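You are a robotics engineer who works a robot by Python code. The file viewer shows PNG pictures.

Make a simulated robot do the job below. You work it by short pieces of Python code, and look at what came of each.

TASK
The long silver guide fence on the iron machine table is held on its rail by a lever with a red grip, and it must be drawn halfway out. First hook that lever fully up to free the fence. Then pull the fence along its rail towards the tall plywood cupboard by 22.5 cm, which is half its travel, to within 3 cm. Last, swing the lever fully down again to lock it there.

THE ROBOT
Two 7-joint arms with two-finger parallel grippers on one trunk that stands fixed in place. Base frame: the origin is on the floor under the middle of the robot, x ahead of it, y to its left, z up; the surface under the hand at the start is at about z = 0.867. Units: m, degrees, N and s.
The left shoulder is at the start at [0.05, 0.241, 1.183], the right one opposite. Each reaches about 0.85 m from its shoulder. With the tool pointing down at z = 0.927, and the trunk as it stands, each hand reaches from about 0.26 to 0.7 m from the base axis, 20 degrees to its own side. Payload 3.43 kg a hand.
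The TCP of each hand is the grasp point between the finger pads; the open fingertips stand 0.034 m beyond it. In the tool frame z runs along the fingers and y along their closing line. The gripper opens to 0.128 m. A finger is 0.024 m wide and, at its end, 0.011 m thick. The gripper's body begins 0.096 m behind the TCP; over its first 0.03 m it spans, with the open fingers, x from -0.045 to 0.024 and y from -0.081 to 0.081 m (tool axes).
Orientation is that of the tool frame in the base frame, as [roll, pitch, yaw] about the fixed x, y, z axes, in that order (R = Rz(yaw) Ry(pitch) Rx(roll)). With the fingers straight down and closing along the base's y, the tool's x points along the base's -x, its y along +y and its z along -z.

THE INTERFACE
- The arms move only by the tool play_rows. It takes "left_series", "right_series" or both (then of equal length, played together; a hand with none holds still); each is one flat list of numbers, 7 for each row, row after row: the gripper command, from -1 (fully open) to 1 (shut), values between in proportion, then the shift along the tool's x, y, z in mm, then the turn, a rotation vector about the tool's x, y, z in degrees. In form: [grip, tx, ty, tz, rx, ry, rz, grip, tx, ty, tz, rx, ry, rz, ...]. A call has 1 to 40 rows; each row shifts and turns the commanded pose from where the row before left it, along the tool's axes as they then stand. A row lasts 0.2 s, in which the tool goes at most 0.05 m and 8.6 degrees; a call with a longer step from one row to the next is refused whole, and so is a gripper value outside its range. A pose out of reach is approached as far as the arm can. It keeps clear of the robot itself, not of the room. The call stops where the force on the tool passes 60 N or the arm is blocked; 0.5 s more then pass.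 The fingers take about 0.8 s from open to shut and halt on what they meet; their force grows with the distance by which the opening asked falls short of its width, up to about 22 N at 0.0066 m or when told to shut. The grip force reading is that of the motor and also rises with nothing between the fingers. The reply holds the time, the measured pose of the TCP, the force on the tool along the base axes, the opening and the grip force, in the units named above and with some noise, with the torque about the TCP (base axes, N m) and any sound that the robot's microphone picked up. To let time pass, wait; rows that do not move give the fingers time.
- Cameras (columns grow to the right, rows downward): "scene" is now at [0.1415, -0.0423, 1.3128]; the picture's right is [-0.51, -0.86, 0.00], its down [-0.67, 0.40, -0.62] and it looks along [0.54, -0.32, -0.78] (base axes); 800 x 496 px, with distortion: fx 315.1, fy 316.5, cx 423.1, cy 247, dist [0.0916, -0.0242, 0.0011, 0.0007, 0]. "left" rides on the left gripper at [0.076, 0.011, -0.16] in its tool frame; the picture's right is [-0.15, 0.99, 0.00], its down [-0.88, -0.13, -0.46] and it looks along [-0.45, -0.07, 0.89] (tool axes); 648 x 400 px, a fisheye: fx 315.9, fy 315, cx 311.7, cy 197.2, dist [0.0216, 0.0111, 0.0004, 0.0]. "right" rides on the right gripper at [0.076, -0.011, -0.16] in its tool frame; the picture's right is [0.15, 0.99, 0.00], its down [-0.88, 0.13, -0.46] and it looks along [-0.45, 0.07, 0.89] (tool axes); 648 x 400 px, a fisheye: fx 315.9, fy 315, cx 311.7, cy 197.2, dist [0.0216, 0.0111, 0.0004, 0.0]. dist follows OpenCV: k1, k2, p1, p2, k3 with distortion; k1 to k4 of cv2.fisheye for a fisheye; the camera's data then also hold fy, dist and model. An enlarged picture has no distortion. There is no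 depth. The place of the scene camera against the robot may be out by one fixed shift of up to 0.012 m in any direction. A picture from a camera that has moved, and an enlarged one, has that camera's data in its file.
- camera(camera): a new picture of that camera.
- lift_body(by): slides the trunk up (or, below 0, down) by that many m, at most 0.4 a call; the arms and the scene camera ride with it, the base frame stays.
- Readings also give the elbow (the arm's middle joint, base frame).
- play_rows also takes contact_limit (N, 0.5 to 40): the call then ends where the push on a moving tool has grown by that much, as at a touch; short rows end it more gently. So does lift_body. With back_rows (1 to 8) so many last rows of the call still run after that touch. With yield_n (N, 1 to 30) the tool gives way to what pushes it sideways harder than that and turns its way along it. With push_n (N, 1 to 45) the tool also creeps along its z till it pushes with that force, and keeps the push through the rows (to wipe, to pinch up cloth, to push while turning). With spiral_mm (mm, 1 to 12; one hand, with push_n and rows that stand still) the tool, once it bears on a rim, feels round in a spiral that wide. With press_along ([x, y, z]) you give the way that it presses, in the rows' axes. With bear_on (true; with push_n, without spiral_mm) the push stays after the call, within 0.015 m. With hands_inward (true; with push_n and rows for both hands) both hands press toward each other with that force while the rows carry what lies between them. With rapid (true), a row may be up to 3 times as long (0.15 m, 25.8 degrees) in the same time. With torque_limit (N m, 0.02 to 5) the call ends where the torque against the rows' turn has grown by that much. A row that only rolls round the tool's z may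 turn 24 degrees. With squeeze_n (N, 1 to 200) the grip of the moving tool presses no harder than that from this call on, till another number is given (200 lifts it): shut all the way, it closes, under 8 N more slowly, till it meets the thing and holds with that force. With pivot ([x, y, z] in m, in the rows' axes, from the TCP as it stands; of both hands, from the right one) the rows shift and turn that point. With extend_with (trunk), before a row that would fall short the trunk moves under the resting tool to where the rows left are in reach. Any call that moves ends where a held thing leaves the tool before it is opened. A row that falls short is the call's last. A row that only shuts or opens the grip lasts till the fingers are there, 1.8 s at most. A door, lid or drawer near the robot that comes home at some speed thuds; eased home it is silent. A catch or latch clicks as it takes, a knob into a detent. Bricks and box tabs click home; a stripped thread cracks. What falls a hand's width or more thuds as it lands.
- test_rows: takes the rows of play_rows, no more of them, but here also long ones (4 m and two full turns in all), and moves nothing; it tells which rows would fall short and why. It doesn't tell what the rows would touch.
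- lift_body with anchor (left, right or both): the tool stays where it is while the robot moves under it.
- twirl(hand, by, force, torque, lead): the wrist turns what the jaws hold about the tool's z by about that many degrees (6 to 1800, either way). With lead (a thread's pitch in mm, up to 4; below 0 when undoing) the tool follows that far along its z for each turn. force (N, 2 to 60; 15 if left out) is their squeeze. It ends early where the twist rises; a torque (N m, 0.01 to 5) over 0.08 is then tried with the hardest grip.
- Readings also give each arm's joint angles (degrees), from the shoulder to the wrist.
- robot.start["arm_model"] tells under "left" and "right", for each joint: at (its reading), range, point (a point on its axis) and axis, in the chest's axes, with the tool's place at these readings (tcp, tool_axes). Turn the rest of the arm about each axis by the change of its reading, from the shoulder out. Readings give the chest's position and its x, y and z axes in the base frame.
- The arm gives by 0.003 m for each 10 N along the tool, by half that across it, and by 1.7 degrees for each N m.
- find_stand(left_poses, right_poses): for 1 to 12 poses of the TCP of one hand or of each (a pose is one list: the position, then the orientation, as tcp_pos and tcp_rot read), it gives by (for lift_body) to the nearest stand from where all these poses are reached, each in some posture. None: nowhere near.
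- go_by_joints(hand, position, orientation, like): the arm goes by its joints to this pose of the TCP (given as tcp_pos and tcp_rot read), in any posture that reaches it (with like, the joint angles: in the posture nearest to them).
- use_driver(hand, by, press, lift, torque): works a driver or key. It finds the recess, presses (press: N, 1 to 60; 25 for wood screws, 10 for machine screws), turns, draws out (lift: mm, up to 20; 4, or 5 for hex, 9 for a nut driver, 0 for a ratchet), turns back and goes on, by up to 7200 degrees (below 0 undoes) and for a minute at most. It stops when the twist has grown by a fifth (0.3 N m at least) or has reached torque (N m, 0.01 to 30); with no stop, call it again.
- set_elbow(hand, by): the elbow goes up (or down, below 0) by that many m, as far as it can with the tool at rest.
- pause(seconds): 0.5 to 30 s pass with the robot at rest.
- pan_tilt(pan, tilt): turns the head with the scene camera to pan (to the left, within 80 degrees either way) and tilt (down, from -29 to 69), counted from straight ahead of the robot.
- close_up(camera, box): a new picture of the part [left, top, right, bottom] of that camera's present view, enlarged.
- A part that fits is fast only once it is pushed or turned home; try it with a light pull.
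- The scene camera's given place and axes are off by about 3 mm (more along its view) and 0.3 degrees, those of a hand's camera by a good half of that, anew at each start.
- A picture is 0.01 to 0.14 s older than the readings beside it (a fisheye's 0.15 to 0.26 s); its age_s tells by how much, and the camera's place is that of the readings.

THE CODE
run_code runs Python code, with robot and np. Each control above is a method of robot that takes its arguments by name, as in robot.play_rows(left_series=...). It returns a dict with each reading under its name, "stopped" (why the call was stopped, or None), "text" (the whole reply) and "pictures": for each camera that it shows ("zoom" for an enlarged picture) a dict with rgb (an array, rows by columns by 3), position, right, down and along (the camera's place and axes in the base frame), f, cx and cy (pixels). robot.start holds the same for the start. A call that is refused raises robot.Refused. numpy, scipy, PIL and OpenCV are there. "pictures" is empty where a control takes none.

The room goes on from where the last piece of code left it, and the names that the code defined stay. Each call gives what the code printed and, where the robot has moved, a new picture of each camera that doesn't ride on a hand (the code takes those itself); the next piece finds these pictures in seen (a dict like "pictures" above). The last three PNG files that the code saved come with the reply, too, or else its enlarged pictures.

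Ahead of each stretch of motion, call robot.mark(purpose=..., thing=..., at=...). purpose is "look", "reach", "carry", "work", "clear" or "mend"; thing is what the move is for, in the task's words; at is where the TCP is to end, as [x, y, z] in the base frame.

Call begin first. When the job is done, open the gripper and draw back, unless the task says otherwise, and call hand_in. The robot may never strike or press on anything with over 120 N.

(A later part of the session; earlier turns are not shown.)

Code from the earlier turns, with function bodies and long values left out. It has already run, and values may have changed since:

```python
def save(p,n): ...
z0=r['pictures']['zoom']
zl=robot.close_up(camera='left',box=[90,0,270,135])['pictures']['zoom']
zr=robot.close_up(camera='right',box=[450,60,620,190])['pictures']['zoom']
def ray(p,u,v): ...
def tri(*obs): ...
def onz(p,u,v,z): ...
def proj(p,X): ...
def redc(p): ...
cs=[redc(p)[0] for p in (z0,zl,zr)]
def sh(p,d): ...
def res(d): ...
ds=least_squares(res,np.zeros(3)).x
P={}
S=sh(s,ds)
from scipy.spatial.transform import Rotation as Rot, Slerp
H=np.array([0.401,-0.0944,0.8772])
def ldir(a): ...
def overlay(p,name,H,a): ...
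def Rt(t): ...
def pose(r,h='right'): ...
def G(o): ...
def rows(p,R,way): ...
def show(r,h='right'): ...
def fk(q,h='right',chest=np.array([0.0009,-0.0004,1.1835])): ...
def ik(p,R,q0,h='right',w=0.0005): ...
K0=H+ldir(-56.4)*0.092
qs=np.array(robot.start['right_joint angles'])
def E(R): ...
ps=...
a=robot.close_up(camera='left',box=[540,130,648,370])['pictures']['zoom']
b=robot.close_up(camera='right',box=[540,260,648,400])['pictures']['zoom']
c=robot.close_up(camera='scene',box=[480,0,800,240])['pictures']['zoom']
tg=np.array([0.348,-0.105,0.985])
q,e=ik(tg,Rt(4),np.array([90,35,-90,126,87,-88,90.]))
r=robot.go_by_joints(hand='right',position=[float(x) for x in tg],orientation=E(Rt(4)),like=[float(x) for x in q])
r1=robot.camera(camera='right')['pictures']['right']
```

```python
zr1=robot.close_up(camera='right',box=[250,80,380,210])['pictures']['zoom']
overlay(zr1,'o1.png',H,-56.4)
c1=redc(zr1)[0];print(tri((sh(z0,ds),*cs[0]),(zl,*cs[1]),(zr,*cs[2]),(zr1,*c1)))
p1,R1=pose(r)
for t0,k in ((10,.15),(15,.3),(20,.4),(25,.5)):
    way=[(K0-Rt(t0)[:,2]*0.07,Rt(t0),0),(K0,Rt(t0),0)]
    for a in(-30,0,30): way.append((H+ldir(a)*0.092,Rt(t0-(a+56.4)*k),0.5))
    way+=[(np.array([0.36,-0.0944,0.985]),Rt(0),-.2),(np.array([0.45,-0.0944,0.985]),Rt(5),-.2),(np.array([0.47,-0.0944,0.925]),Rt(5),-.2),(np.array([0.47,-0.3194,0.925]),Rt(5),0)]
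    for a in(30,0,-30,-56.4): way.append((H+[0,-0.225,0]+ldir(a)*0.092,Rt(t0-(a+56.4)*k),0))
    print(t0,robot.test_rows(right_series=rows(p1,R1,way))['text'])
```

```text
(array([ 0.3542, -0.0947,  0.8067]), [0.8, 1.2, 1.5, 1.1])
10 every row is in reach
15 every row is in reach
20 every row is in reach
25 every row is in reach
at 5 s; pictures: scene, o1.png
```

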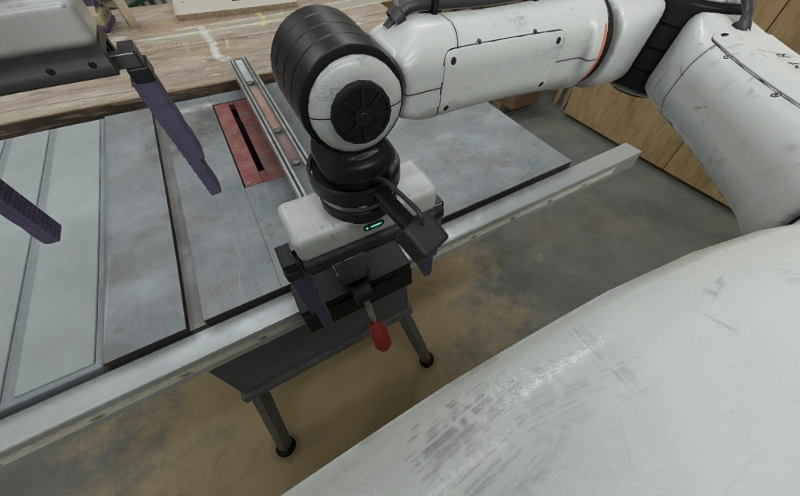

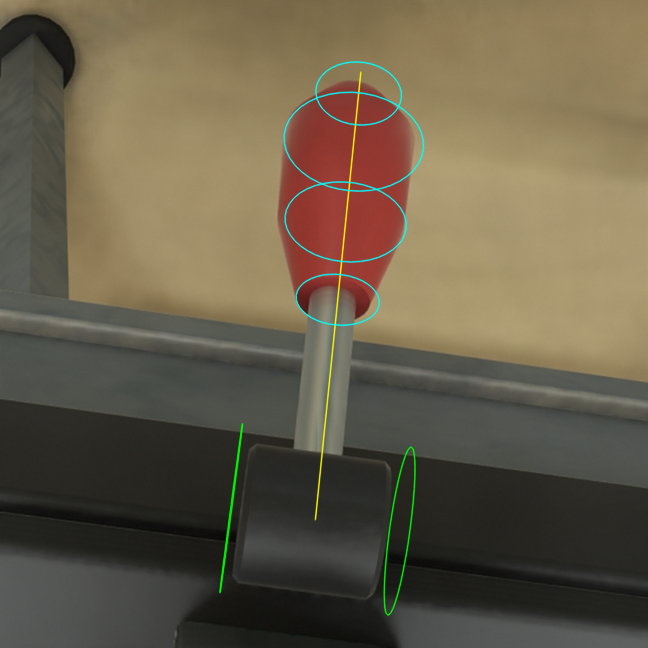

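```python
H=np.array([0.4015,-0.0948,0.877]);RG=0.088;A0=-56.0
def bez(ctrl,n,ease=True):
    ctrl=np.array(ctrl,float)
    def B(u):
        c=ctrl.copy()
        while len(c)>1: c=c[:-1]*(1-u)+c[1:]*u
        return c[0]
    D=np.array([B(u) for u in np.linspace(0,1,200)]);L=np.r_[0,np.cumsum(np.linalg.norm(np.diff(D,axis=0),axis=1))]
    us=np.linspace(0,1,n+1)[1:]
    if ease: us=0.35*us+0.65*(3*us**2-2*us**3)
    return [np.array([np.interp(u*L[-1],L,D[:,i]) for i in range(3)]) for u in us],us
def sl(Ra,Rb,u): return Ra@Rot.from_rotvec(Rot.from_matrix(Ra.T@Rb).as_rotvec()*u).as_matrix()
K0=H+ldir(A0)*RG;T0=22
ps,us=bez([p1,K0-Rt(T0)[:,2]*0.06,K0],9)
way=[(p,sl(R1,Rt(T0),u),G(0.055)) for p,u in zip(ps,us)]
print(robot.test_rows(right_series=rows(p1,R1,way))['text'])
robot.mark(purpose='reach',thing='lever with the red grip',at=[float(x) for x in K0])
r=robot.play_rows(right_series=rows(p1,R1,way+[(K0,Rt(T0),1)]));show(r)
save(robot.camera(camera='right')['pictures']['right'],'r1.png')
```

```text
every row is in reach
t 7.8 stopped None
{'tcp_pos': [0.3514, -0.0954, 0.8033], 'tcp_rot': [179.9, 22.2, -179.9], 'force': [-0.2, -0.1, -0.6], 'ft_torque': [0.03, 0.04, 0.02], 'opening': 0.0294, 'grip_force': 21.9, 'joint angles': [73.4, 30.6, -110.4, 127.8, 38.7, -82.8, 107.0], 'elbow': [0.312, -0.3824, 1.0971], "joints allow a turn about the tool's z of": [130.0, -310.0]}
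{'trunk travel left (down, up)': [-0.355, 0.046], 'chest position': [0.0003, -0.0007, 1.1825], 'head pan, tilt': [-30.6, 51.5]}
at 8 s; pictures: scene, r1.png
```

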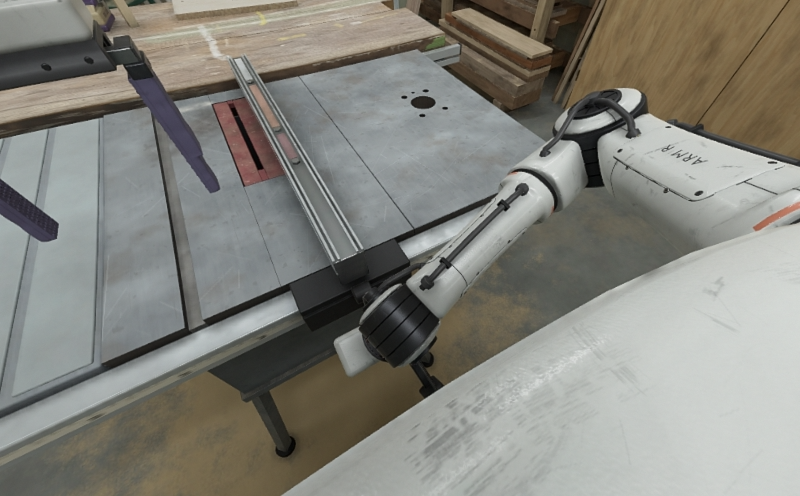

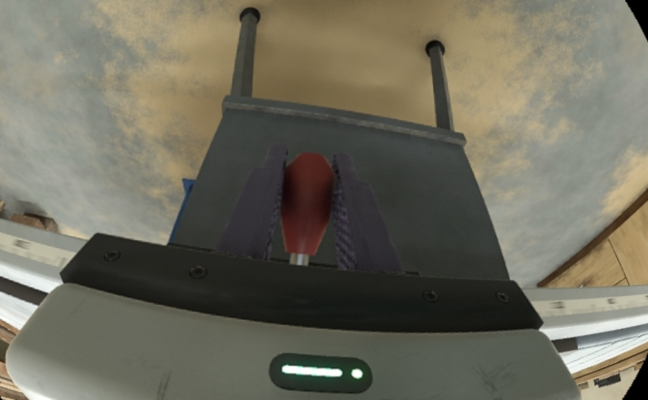

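```python
def lean(a): return float(np.interp(a,[-70,-56,-26,0,60],[30,22,-8,-18,-18]))
def arc(Hc,As,g=1,rg=None): return [(Hc+ldir(a)*(rg or RG),Rt(lean(a)),g) for a in As]
def lev(r,Hc):
    p,_=pose(r);d=p-Hc;a=np.degrees(np.arctan2(d[2],-d[0]));F=np.array(r['right_force'])
    print('angle',round(a,1),'radius',round(np.hypot(d[0],d[2]),4),'F tang',round(F@ldir(a+90),1),'F rad',round(F@ldir(a),1));return a
robot.mark(purpose='work',thing='lever with the red grip',at=[float(x) for x in H+ldir(0)*RG])
way=arc(H,np.arange(-53,-19,3))
r=robot.play_rows(right_series=rows(K0,Rt(T0),way),contact_limit=20);show(r);lev(r,H);print(r['text'][:300])
save(robot.camera(camera='right')['pictures']['right'],'r1.png')
```

```text
t 10.7 stopped None
{'tcp_pos': [0.3168, -0.0944, 0.8477], 'tcp_rot': [179.7, -10.5, -179.8], 'force': [-4.1, -1.1, -4.8], 'ft_torque': [-0.01, 0.03, -0.03], 'opening': 0.0294, 'grip_force': 21.8, 'joint angles': [78.7, 32.2, -97.9, 116.1, 85.6, -82.6, 83.9], 'elbow': [0.315, -0.3899, 1.1251], "joints allow a turn about the tool's z of": [90.0, -250.0]}
{'trunk travel left (down, up)': [-0.355, 0.046], 'chest position': [0.0002, -0.0008, 1.183], 'head pan, tilt': [-30.6, 51.5]}
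angle -19.1 radius 0.0896 F tang -3.2 F rad 5.4
time: 10.7
left_tcp_pos: [0.5016, 0.0824, 1.097]
left_tcp_rot: [-180.0, 0.0, -179.9]
left_force: [0.4, 0.3, 0.1]
left_ft_torque: [-0.01, 0.01, -0.01]
left_opening: 0.128
left_grip_force: 0.1
left_joint angles: [118.2, 18.2, -105.5, 77.3, -62.7, 90.4, -124.4]
left_elbow: [0.3169, 0.3209, 1.3215]
righ
at 11 s; pictures: scene, r1.png
```

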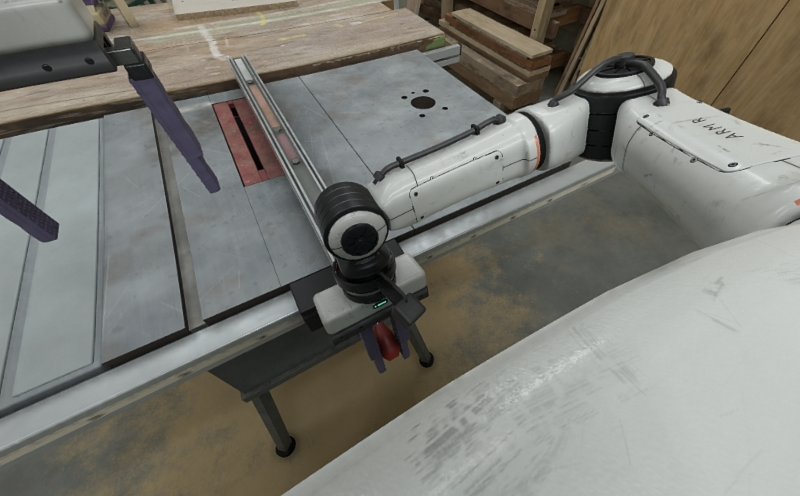

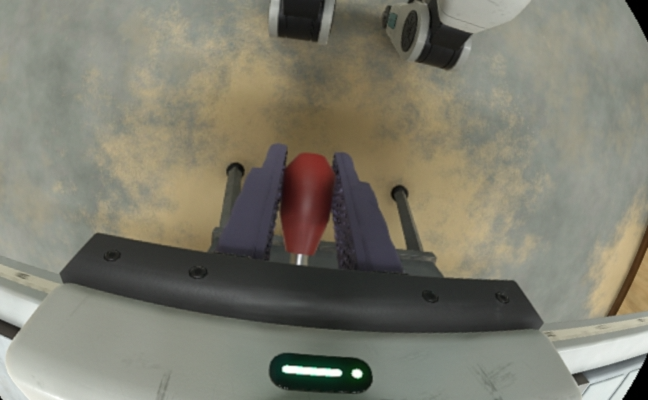

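```python
pc,Rc=way[-1][:2]
As=np.arange(-17.5,45,2.5)
way=[(H+ldir(a)*np.interp(a,[-20,-10,20],[0.088,0.0895,0.0905]),Rt(lean(a)),1) for a in As]
print(robot.test_rows(right_series=rows(pc,Rc,way))['text'])
r=robot.play_rows(right_series=rows(pc,Rc,way),contact_limit=8);show(r);lev(r,H)
save(robot.camera(camera='right')['pictures']['right'],'r1.png')
```

```text
every row is in reach
t 14.7 stopped stopped in row 18 (right hand): the force on the tool changed by as much as was asked; the commanded pose now lies on the row's line, as far along as the tool got
{'tcp_pos': [0.3135, -0.0956, 0.9042], 'tcp_rot': [179.7, -18.1, -179.5], 'force': [-4.2, -1.8, -4.1], 'ft_torque': [0.01, -0.02, -0.03], 'opening': 0.0294, 'grip_force': 21.9, 'joint angles': [82.3, 31.9, -91.8, 112.6, 99.8, -90.0, 80.2], 'elbow': [0.3211, -0.3883, 1.1454], "joints allow a turn about the tool's z of": [90.0, -250.0]}
{'trunk travel left (down, up)': [-0.355, 0.046], 'chest position': [0.0003, -0.0009, 1.183], 'head pan, tilt': [-30.6, 51.5], 'stopped in row 18 (right hand)': "the force on the tool changed by as much as was asked; the commanded pose now lies on the row's line, as far along as the tool got"}
angle 17.2 radius 0.0921 F tang -5.2 F rad 2.8
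at 15 s; pictures: scene, r1.png
```

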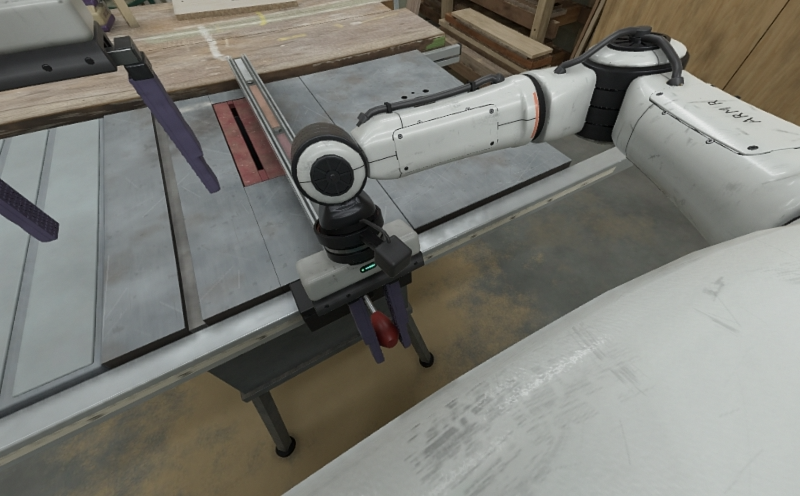

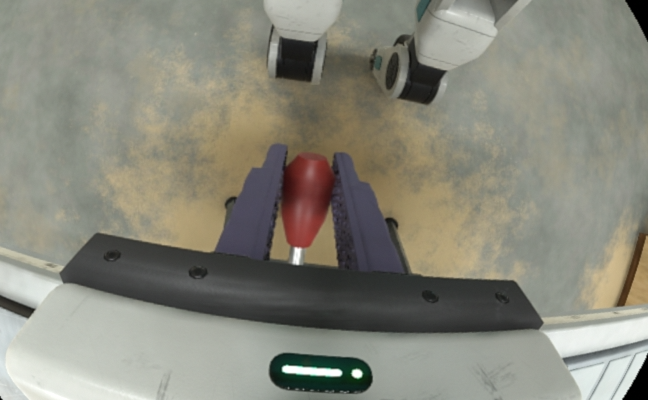

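```python
pc,Rc=pose(r);a=lev(r,H)
way=[(H+ldir(a+d)*0.092,Rc,1) for d in (1,2,3,3,3)]
r=robot.play_rows(right_series=rows(pc,Rc,way));show(r);lev(r,H)
```

```text
angle 17.2 radius 0.0921 F tang -5.2 F rad 2.8
t 15.8 stopped None
{'tcp_pos': [0.3135, -0.0956, 0.9042], 'tcp_rot': [179.8, -18.1, -179.5], 'force': [-6.2, -3.8, -14.1], 'mean force': [-5.55, -3.46, -13.81], 'ft_torque': [0.22, -0.07, 0.16], 'opening': 0.0294, 'grip_force': 21.7, 'joint angles': [82.4, 31.9, -91.8, 112.8, 99.7, -90.0, 80.5], 'elbow': [0.3211, -0.3883, 1.1454], "joints allow a turn about the tool's z of": [90.0, -250.0]}
{'trunk travel left (down, up)': [-0.355, 0.046], 'chest position': [0.0004, -0.0012, 1.1829], 'head pan, tilt': [-30.6, 51.5]}
angle 17.2 radius 0.0921 F tang -15.3 F rad 1.8
at 16 s; pictures: scene
```

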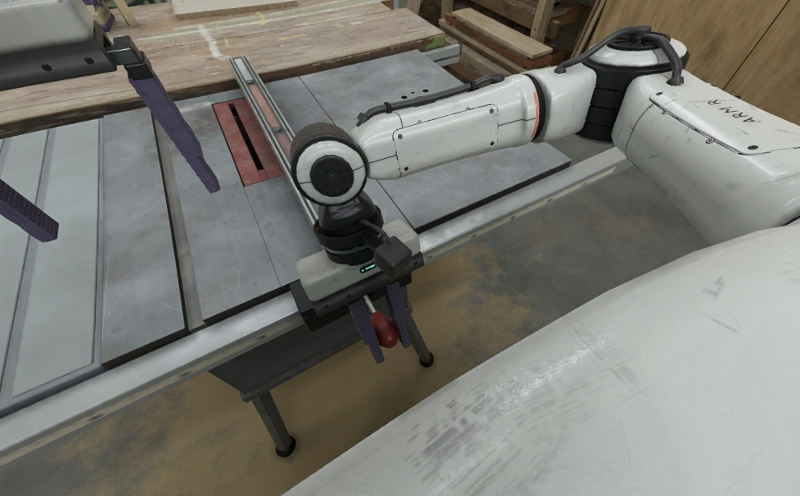

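```python
KUP=pose(r)[0].copy()
pc,Rc=way[-1][:2]
F0=np.array([0.468,-0.095,0.922])
robot.mark(purpose='reach',thing='guide fence',at=[float(x) for x in F0])
ps,us=bez([pc,np.array([0.37,-0.095,0.94]),F0],7)
way=[(pc,Rc,G(0.085))]+[(p,sl(Rc,Rt(0),u),G(0.085)) for p,u in zip(ps,us)]
print(robot.test_rows(right_series=rows(pc,Rc,way))['text'])
r=robot.play_rows(right_series=rows(pc,Rc,way));show(r)
r2=robot.camera(camera='right')['pictures']['right'];save(r2,'r1.png')
zl2=robot.close_up(camera='left',box=[60,0,270,135])['pictures']['zoom'];overlay(zl2,'o2.png',H,17)
z4=robot.close_up(camera='scene',box=[280,220,440,370])['pictures']['zoom'];overlay(sh(z4,ds),'o1.png',H,17)
```

```text
every row is in reach
t 18.9 stopped None
{'tcp_pos': [0.4678, -0.0955, 0.9206], 'tcp_rot': [-179.9, -0.1, 179.9], 'force': [0.3, 1.0, -0.1], 'ft_torque': [0.03, -0.02, 0.0], 'opening': 0.0847, 'grip_force': 0.1, 'joint angles': [88.4, 27.0, -92.6, 94.5, 88.4, -86.9, 67.6], 'elbow': [0.333, -0.3662, 1.1753], "joints allow a turn about the tool's z of": [100.0, -240.0]}
{'trunk travel left (down, up)': [-0.355, 0.046], 'chest position': [0.0005, -0.0007, 1.183], 'head pan, tilt': [-30.6, 51.5]}
at 19 s; pictures: scene, r1.png, o2.png, o1.png
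```

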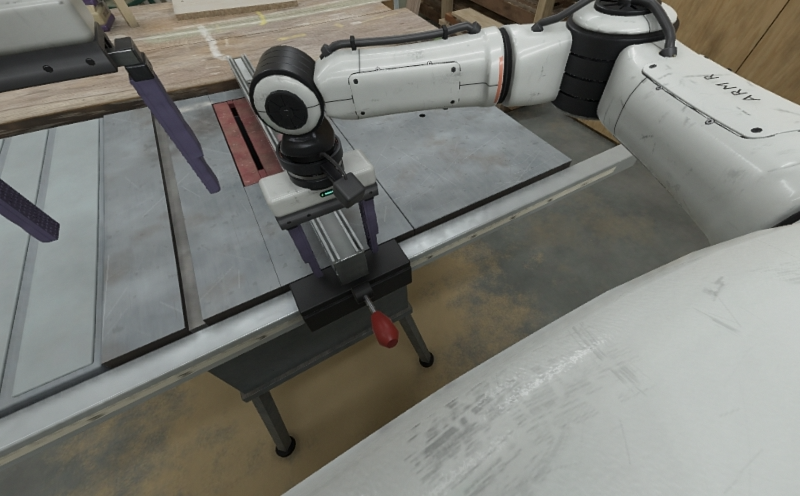

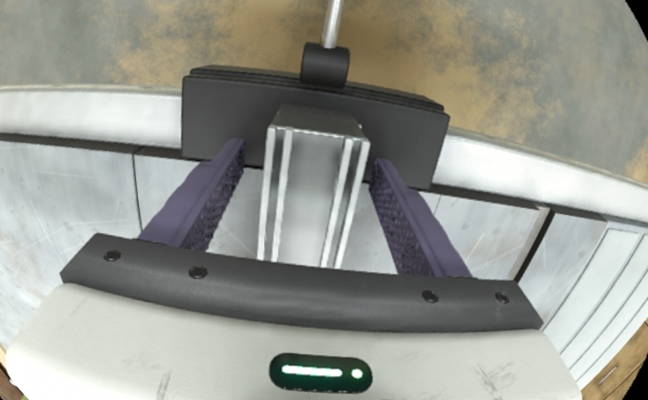

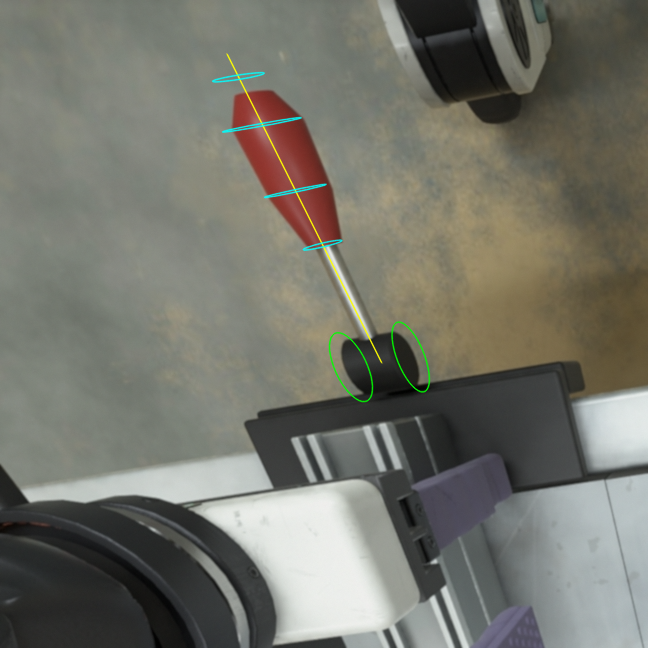

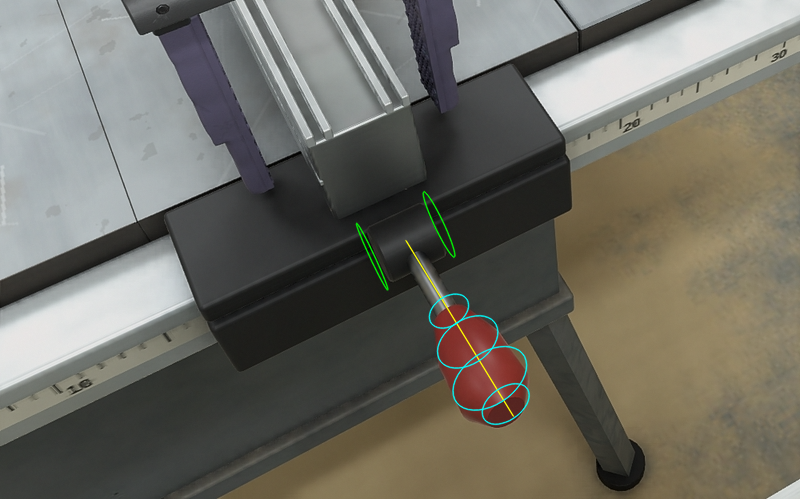

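```python
F1=F0+[0,-0.225,0]
robot.mark(purpose='work',thing='guide fence',at=[float(x) for x in F1])
r=robot.play_rows(right_series=[1,0,0,0,0,0,0]);show(r);yg=r['right_tcp_pos'][1]
way=[(F0+[0,-d,0],Rt(0),1) for d in(0.004,0.009,0.014)]
r=robot.play_rows(right_series=rows(F0,Rt(0),way),contact_limit=28);show(r)
if not r['stopped'] and yg-r['right_tcp_pos'][1]>0.006:
    pc=way[-1][0];ps,us=bez([pc,F1],14)
    way=[(p,Rt(0),1) for p in ps]
    r=robot.play_rows(right_series=rows(pc,Rt(0),way));show(r)
print('moved',yg-r['right_tcp_pos'][1])
```

```text
t 20.5 stopped None
{'tcp_pos': [0.4675, -0.0951, 0.9208], 'tcp_rot': [180.0, 0.4, 179.9], 'force': [1.7, 2.4, -0.4], 'mean force': [0.61, 0.97, 0.27], 'ft_torque': [0.0, 0.03, 0.05], 'opening': 0.0481, 'grip_force': 21.8, 'joint angles': [88.4, 27.3, -92.6, 95.0, 88.0, -86.7, 68.0], 'elbow': [0.3343, -0.3616, 1.1736], "joints allow a turn about the tool's z of": [100.0, -240.0]}
{'trunk travel left (down, up)': [-0.355, 0.046], 'chest position': [0.0005, -0.0005, 1.183], 'head pan, tilt': [-30.6, 51.5]}
t 21.5 stopped None
{'tcp_pos': [0.4675, -0.1065, 0.922], 'tcp_rot': [180.0, 0.4, 179.9], 'force': [-2.4, 5.0, 0.3], 'ft_torque': [-0.05, -0.06, 0.0], 'opening': 0.0481, 'grip_force': 22.0, 'joint angles': [88.3, 29.2, -92.5, 96.0, 87.9, -86.7, 67.0], 'elbow': [0.3301, -0.3743, 1.1753], "joints allow a turn about the tool's z of": [100.0, -230.0]}
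{'trunk travel left (down, up)': [-0.355, 0.046], 'chest position': [0.0002, -0.0003, 1.1829], 'head pan, tilt': [-30.7, 51.5]}
t 24.8 stopped None
{'tcp_pos': [0.4669, -0.3174, 0.9209], 'tcp_rot': [180.0, 0.4, -179.9], 'force': [-0.8, 5.7, -2.1], 'ft_torque': [-0.05, -0.1, 0.03], 'opening': 0.0478, 'grip_force': 22.0, 'joint angles': [88.0, 59.4, -91.9, 99.9, 88.2, -86.3, 40.6], 'elbow': [0.223, -0.4985, 1.175], "joints allow a turn about the tool's z of": [130.0, -210.0]}
{'trunk travel left (down, up)': [-0.355, 0.046], 'chest position': [0.0006, -0.0005, 1.182], 'head pan, tilt': [-30.7, 51.5]}
moved 0.2223
at 25 s; pictures: scene
```

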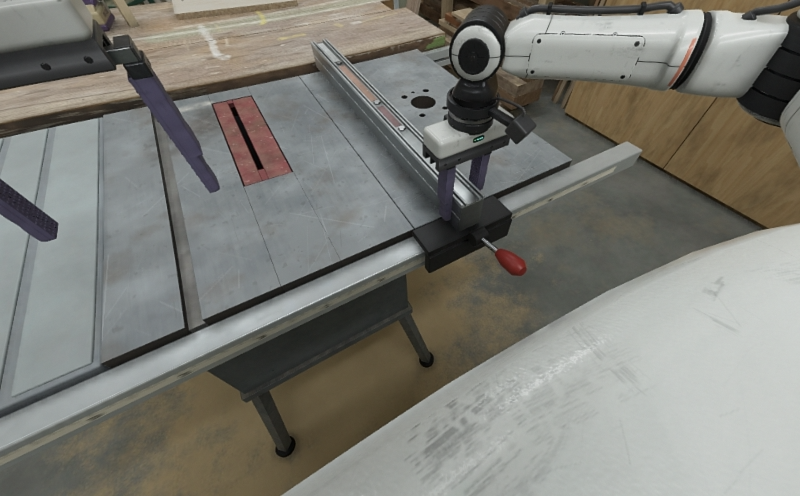

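```python
H2=H+[0,-0.2225,0]
z5=robot.close_up(camera='scene',box=[395,180,555,290])['pictures']['zoom'];overlay(sh(z5,ds),'o1.png',H2,16)
print(proj(sh(z5,ds),np.array([P['cnl']+[0,-.2225,0],P['cnr']+[0,-.2225,0]])))
K2=H2+ldir(16.5)*0.090
ps,us=bez([F1,np.array([0.37,H2[1],0.935]),K2],7)
way=[(F1,Rt(0),G(0.078))]+[(p,sl(Rt(0),Rt(-18),u),G(0.078 if u<0.5 else 0.055)) for p,u in zip(ps,us)]+[(K2,Rt(-18),1)]
def rad(a): return float(np.interp(a,[-56,-20,16.5],[0.087,0.0882,0.090]))
down=[(H2+ldir(a)*rad(a),Rt(lean(a)),1) for a in (13,7,0,-8,-16,-24,-31,-38,-43,-47)]
last=[(H2+ldir(a)*rad(a),Rt(lean(a)),1) for a in np.arange(-49,-66,-2)]
print(robot.test_rows(right_series=rows(F1,Rt(0),way+down+last))['text'])
```

```text
[[183.1563 333.8432]
 [563.5512 158.5823]]
every row is in reach
at 25 s; pictures: scene, o1.png
```

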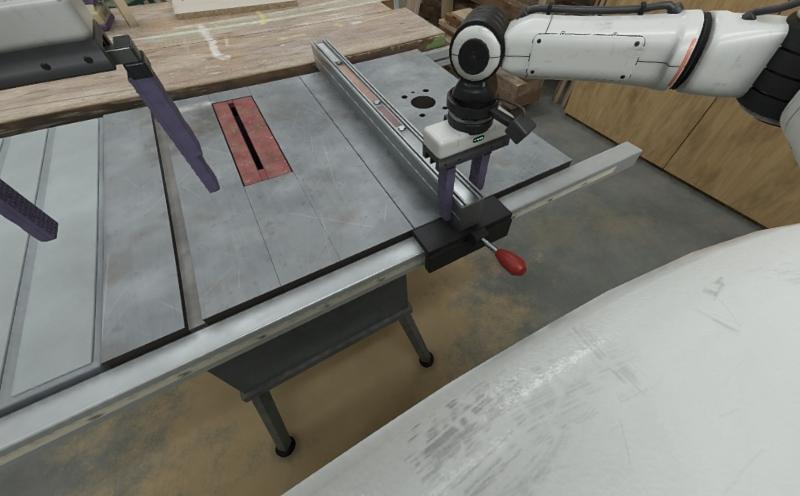

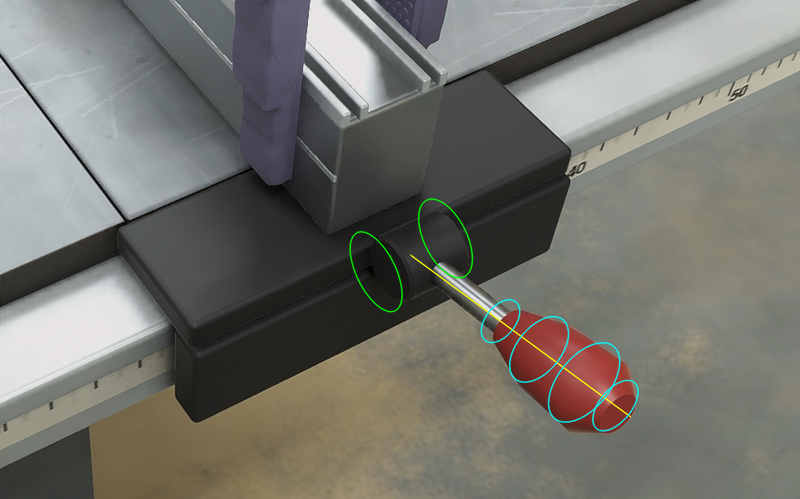

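```python
way=[(F1,Rt(0),G(0.078))]+[(p,sl(Rt(0),Rt(-18),u),G(0.078 if u<0.7 else 0.055)) for p,u in zip(ps,us)]+[(K2,Rt(-18),1)]
robot.mark(purpose='reach',thing='lever with the red grip',at=[float(x) for x in K2])
r=robot.play_rows(right_series=rows(F1,Rt(0),way));show(r);lev(r,H2)
if not r['stopped'] and 0.025<r['right_opening']<0.033:
    robot.mark(purpose='work',thing='lever with the red grip',at=[float(x) for x in H2+ldir(-56)*0.087])
    r=robot.play_rows(right_series=rows(K2,Rt(-18),down));show(r);lev(r,H2)
    if not r['stopped']:
        r=robot.play_rows(right_series=rows(*down[-1][:2],last),contact_limit=12);show(r);lev(r,H2)
save(robot.camera(camera='right')['pictures']['right'],'r1.png')
```

```text
t 28.6 stopped None
{'tcp_pos': [0.3141, -0.3181, 0.9021], 'tcp_rot': [-179.9, -17.8, 179.5], 'force': [0.9, -3.7, 0.3], 'ft_torque': [0.05, 0.02, 0.03], 'opening': 0.0292, 'grip_force': 22.1, 'joint angles': [85.1, 70.2, -95.2, 118.1, 97.0, -94.0, 48.3], 'elbow': [0.1731, -0.5272, 1.1695], "joints allow a turn about the tool's z of": [120.0, -220.0]}
{'trunk travel left (down, up)': [-0.354, 0.047], 'chest position': [0.0008, 0.0, 1.1823], 'head pan, tilt': [-30.6, 51.5]}
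angle 16.0 radius 0.0909 F tang 0.5 F rad -0.8
t 31.1 stopped None
{'tcp_pos': [0.3396, -0.3175, 0.8134], 'tcp_rot': [-179.8, 13.3, 179.5], 'force': [-5.3, -2.4, 0.6], 'ft_torque': [0.11, -0.05, 0.08], 'opening': 0.0292, 'grip_force': 21.8, 'joint angles': [69.7, 79.3, -101.1, 132.2, 52.6, -64.0, 63.1], 'elbow': [0.1199, -0.5401, 1.154], "joints allow a turn about the tool's z of": [110.0, -240.0]}
{'trunk travel left (down, up)': [-0.354, 0.047], 'chest position': [0.0003, 0.0001, 1.1824], 'head pan, tilt': [-30.7, 51.5]}
angle -45.8 radius 0.0888 F tang 4.2 F rad 3.3
t 33.4 stopped stopped in row 9 (right hand): the force on the tool changed by as much as was asked; the commanded pose now lies on the row's line, as far along as the tool got
{'tcp_pos': [0.3538, -0.3181, 0.8032], 'tcp_rot': [-180.0, 25.8, 179.7], 'force': [-4.3, -3.2, 0.2], 'ft_torque': [0.2, 0.05, 0.15], 'opening': 0.0292, 'grip_force': 22.1, 'joint angles': [62.8, 81.1, -103.2, 134.5, 29.3, -56.2, 75.1], 'elbow': [0.1064, -0.5453, 1.1478], "joints allow a turn about the tool's z of": [100.0, -260.0]}
{'trunk travel left (down, up)': [-0.354, 0.047], 'chest position': [-0.0001, 0.0003, 1.1831], 'head pan, tilt': [-30.7, 51.5], 'stopped in row 9 (right hand)': "the force on the tool changed by as much as was asked; the commanded pose now lies on the row's line, as far along as the tool got"}
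angle -57.1 radius 0.0879 F tang 3.7 F rad 2.2
at 33 s; pictures: scene, r1.png
```

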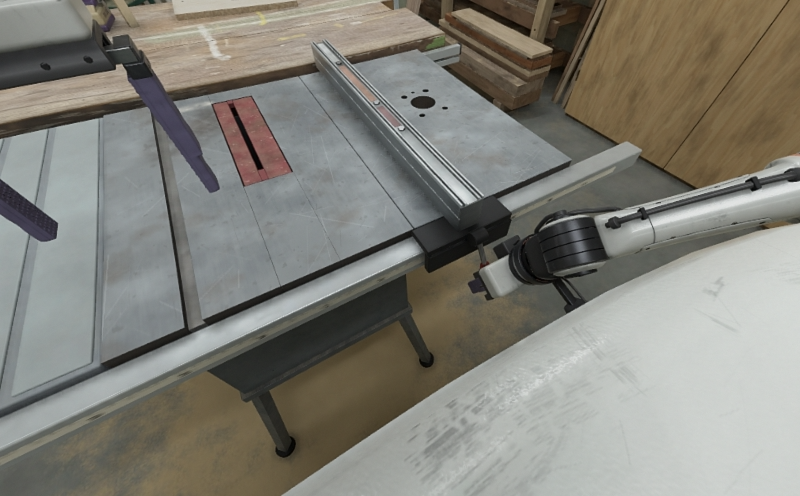

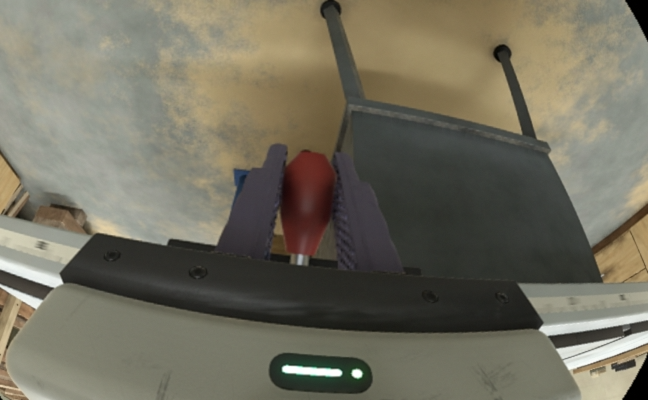

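```python
pc,Rc=pose(r);PE=np.array([0.35,-0.335,1.02])
ps,us=bez([pc,pc+[-0.02,0,0.08],PE],9)
way=[(pc,Rc,G(0.06))]+[(p,sl(Rc,Rt(0),min(1,u*1.3)),-1) for p,u in zip(ps,us)]
t=robot.test_rows(right_series=rows(pc,Rc,way))['text'];print(t)
if 'every row' in t:
    robot.mark(purpose='clear',thing='lever with the red grip',at=[float(x) for x in PE])
    r=robot.play_rows(right_series=rows(pc,Rc,way));show(r)
    z6=robot.close_up(camera='scene',box=[395,185,555,305])['pictures']['zoom'];overlay(sh(z6,ds),'o1.png',H2,-56.4)
    z7=robot.close_up(camera='right',box=[260,70,410,220])['pictures']['zoom'];overlay(z7,'o2.png',H2,-56.4)
    z8=robot.close_up(camera='left',box=[0,0,170,170])['pictures']['zoom'];overlay(z8,'o3.png',H2,-56.4)
    X,e=tri((sh(z6,ds),*redc(z6)[0]),(z7,*redc(z7)[0]),(z8,*redc(z8)[0]));print(X,e,'shift',X-np.array([0.3542,-0.0947,0.8067]))
```

```text
every row is in reach
t 36.6 stopped None
{'tcp_pos': [0.3477, -0.3323, 1.0194], 'tcp_rot': [-179.9, 0.4, 179.9], 'force': [0.2, -0.1, -0.6], 'ft_torque': [0.03, -0.02, -0.02], 'opening': 0.1279, 'grip_force': 0.1, 'joint angles': [95.0, 77.0, -80.1, 124.7, 99.0, -101.2, 48.7], 'elbow': [0.1395, -0.5411, 1.1923], "joints allow a turn about the tool's z of": [120.0, -220.0]}
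{'trunk travel left (down, up)': [-0.354, 0.047], 'chest position': [-0.0004, 0.0007, 1.181], 'head pan, tilt': [-30.6, 51.5]}
[ 0.3542 -0.3191  0.8058] [1.5, 1.5, 0.4] shift [-0.     -0.2244 -0.0009]
at 37 s; pictures: scene, o1.png, o2.png, o3.png
```

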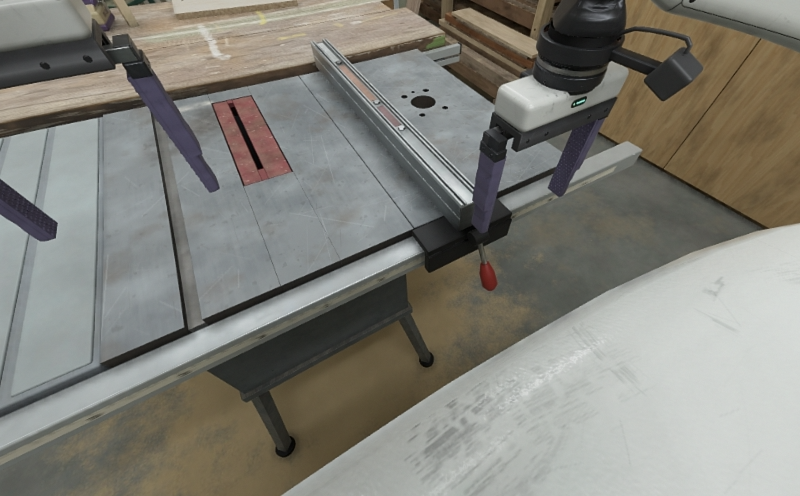

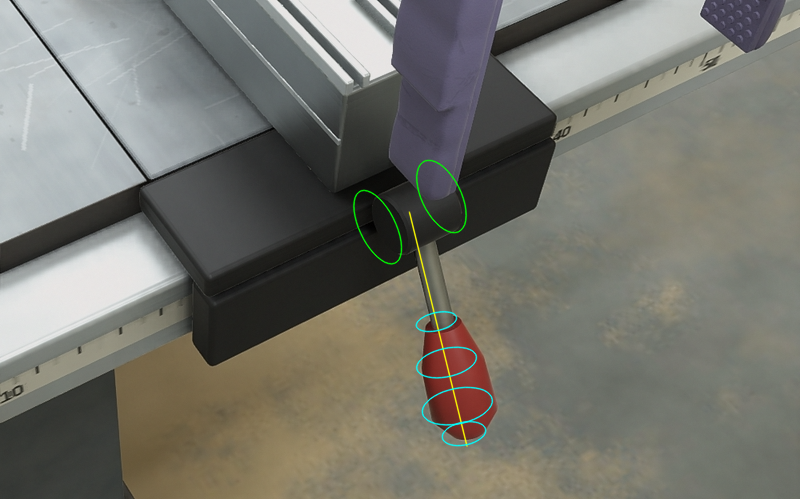

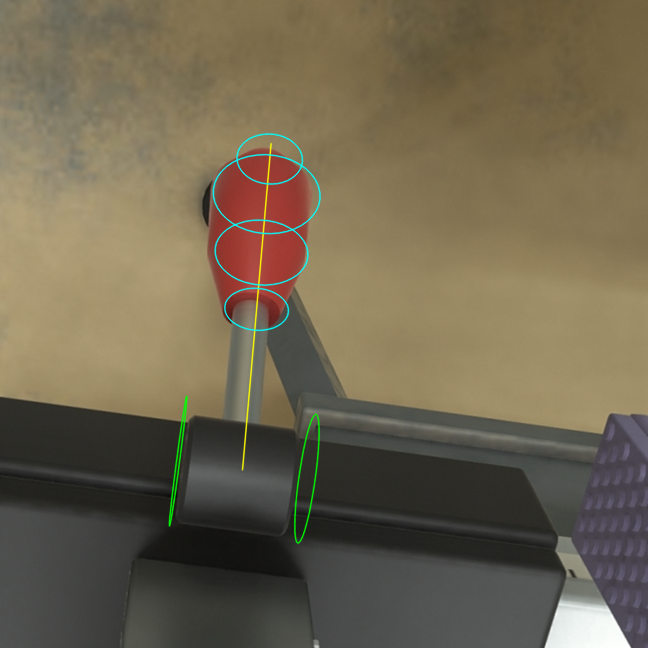

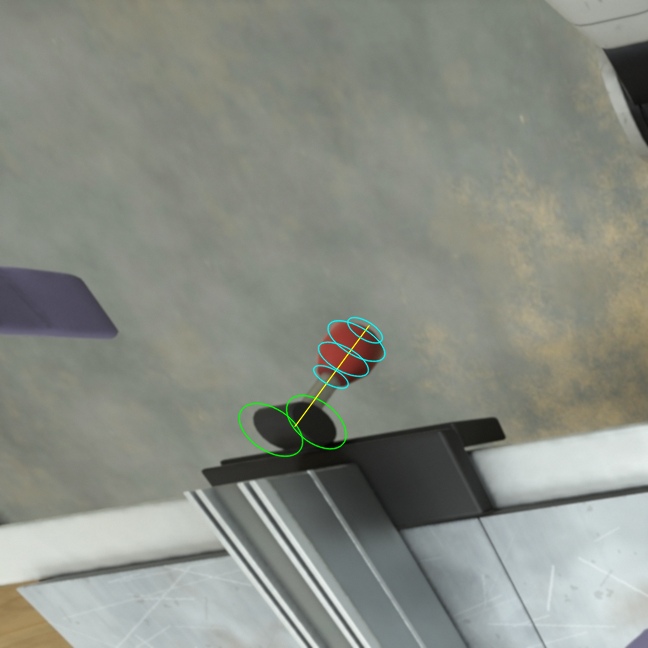

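Request:
hand_in()

```text
Handed in.
```

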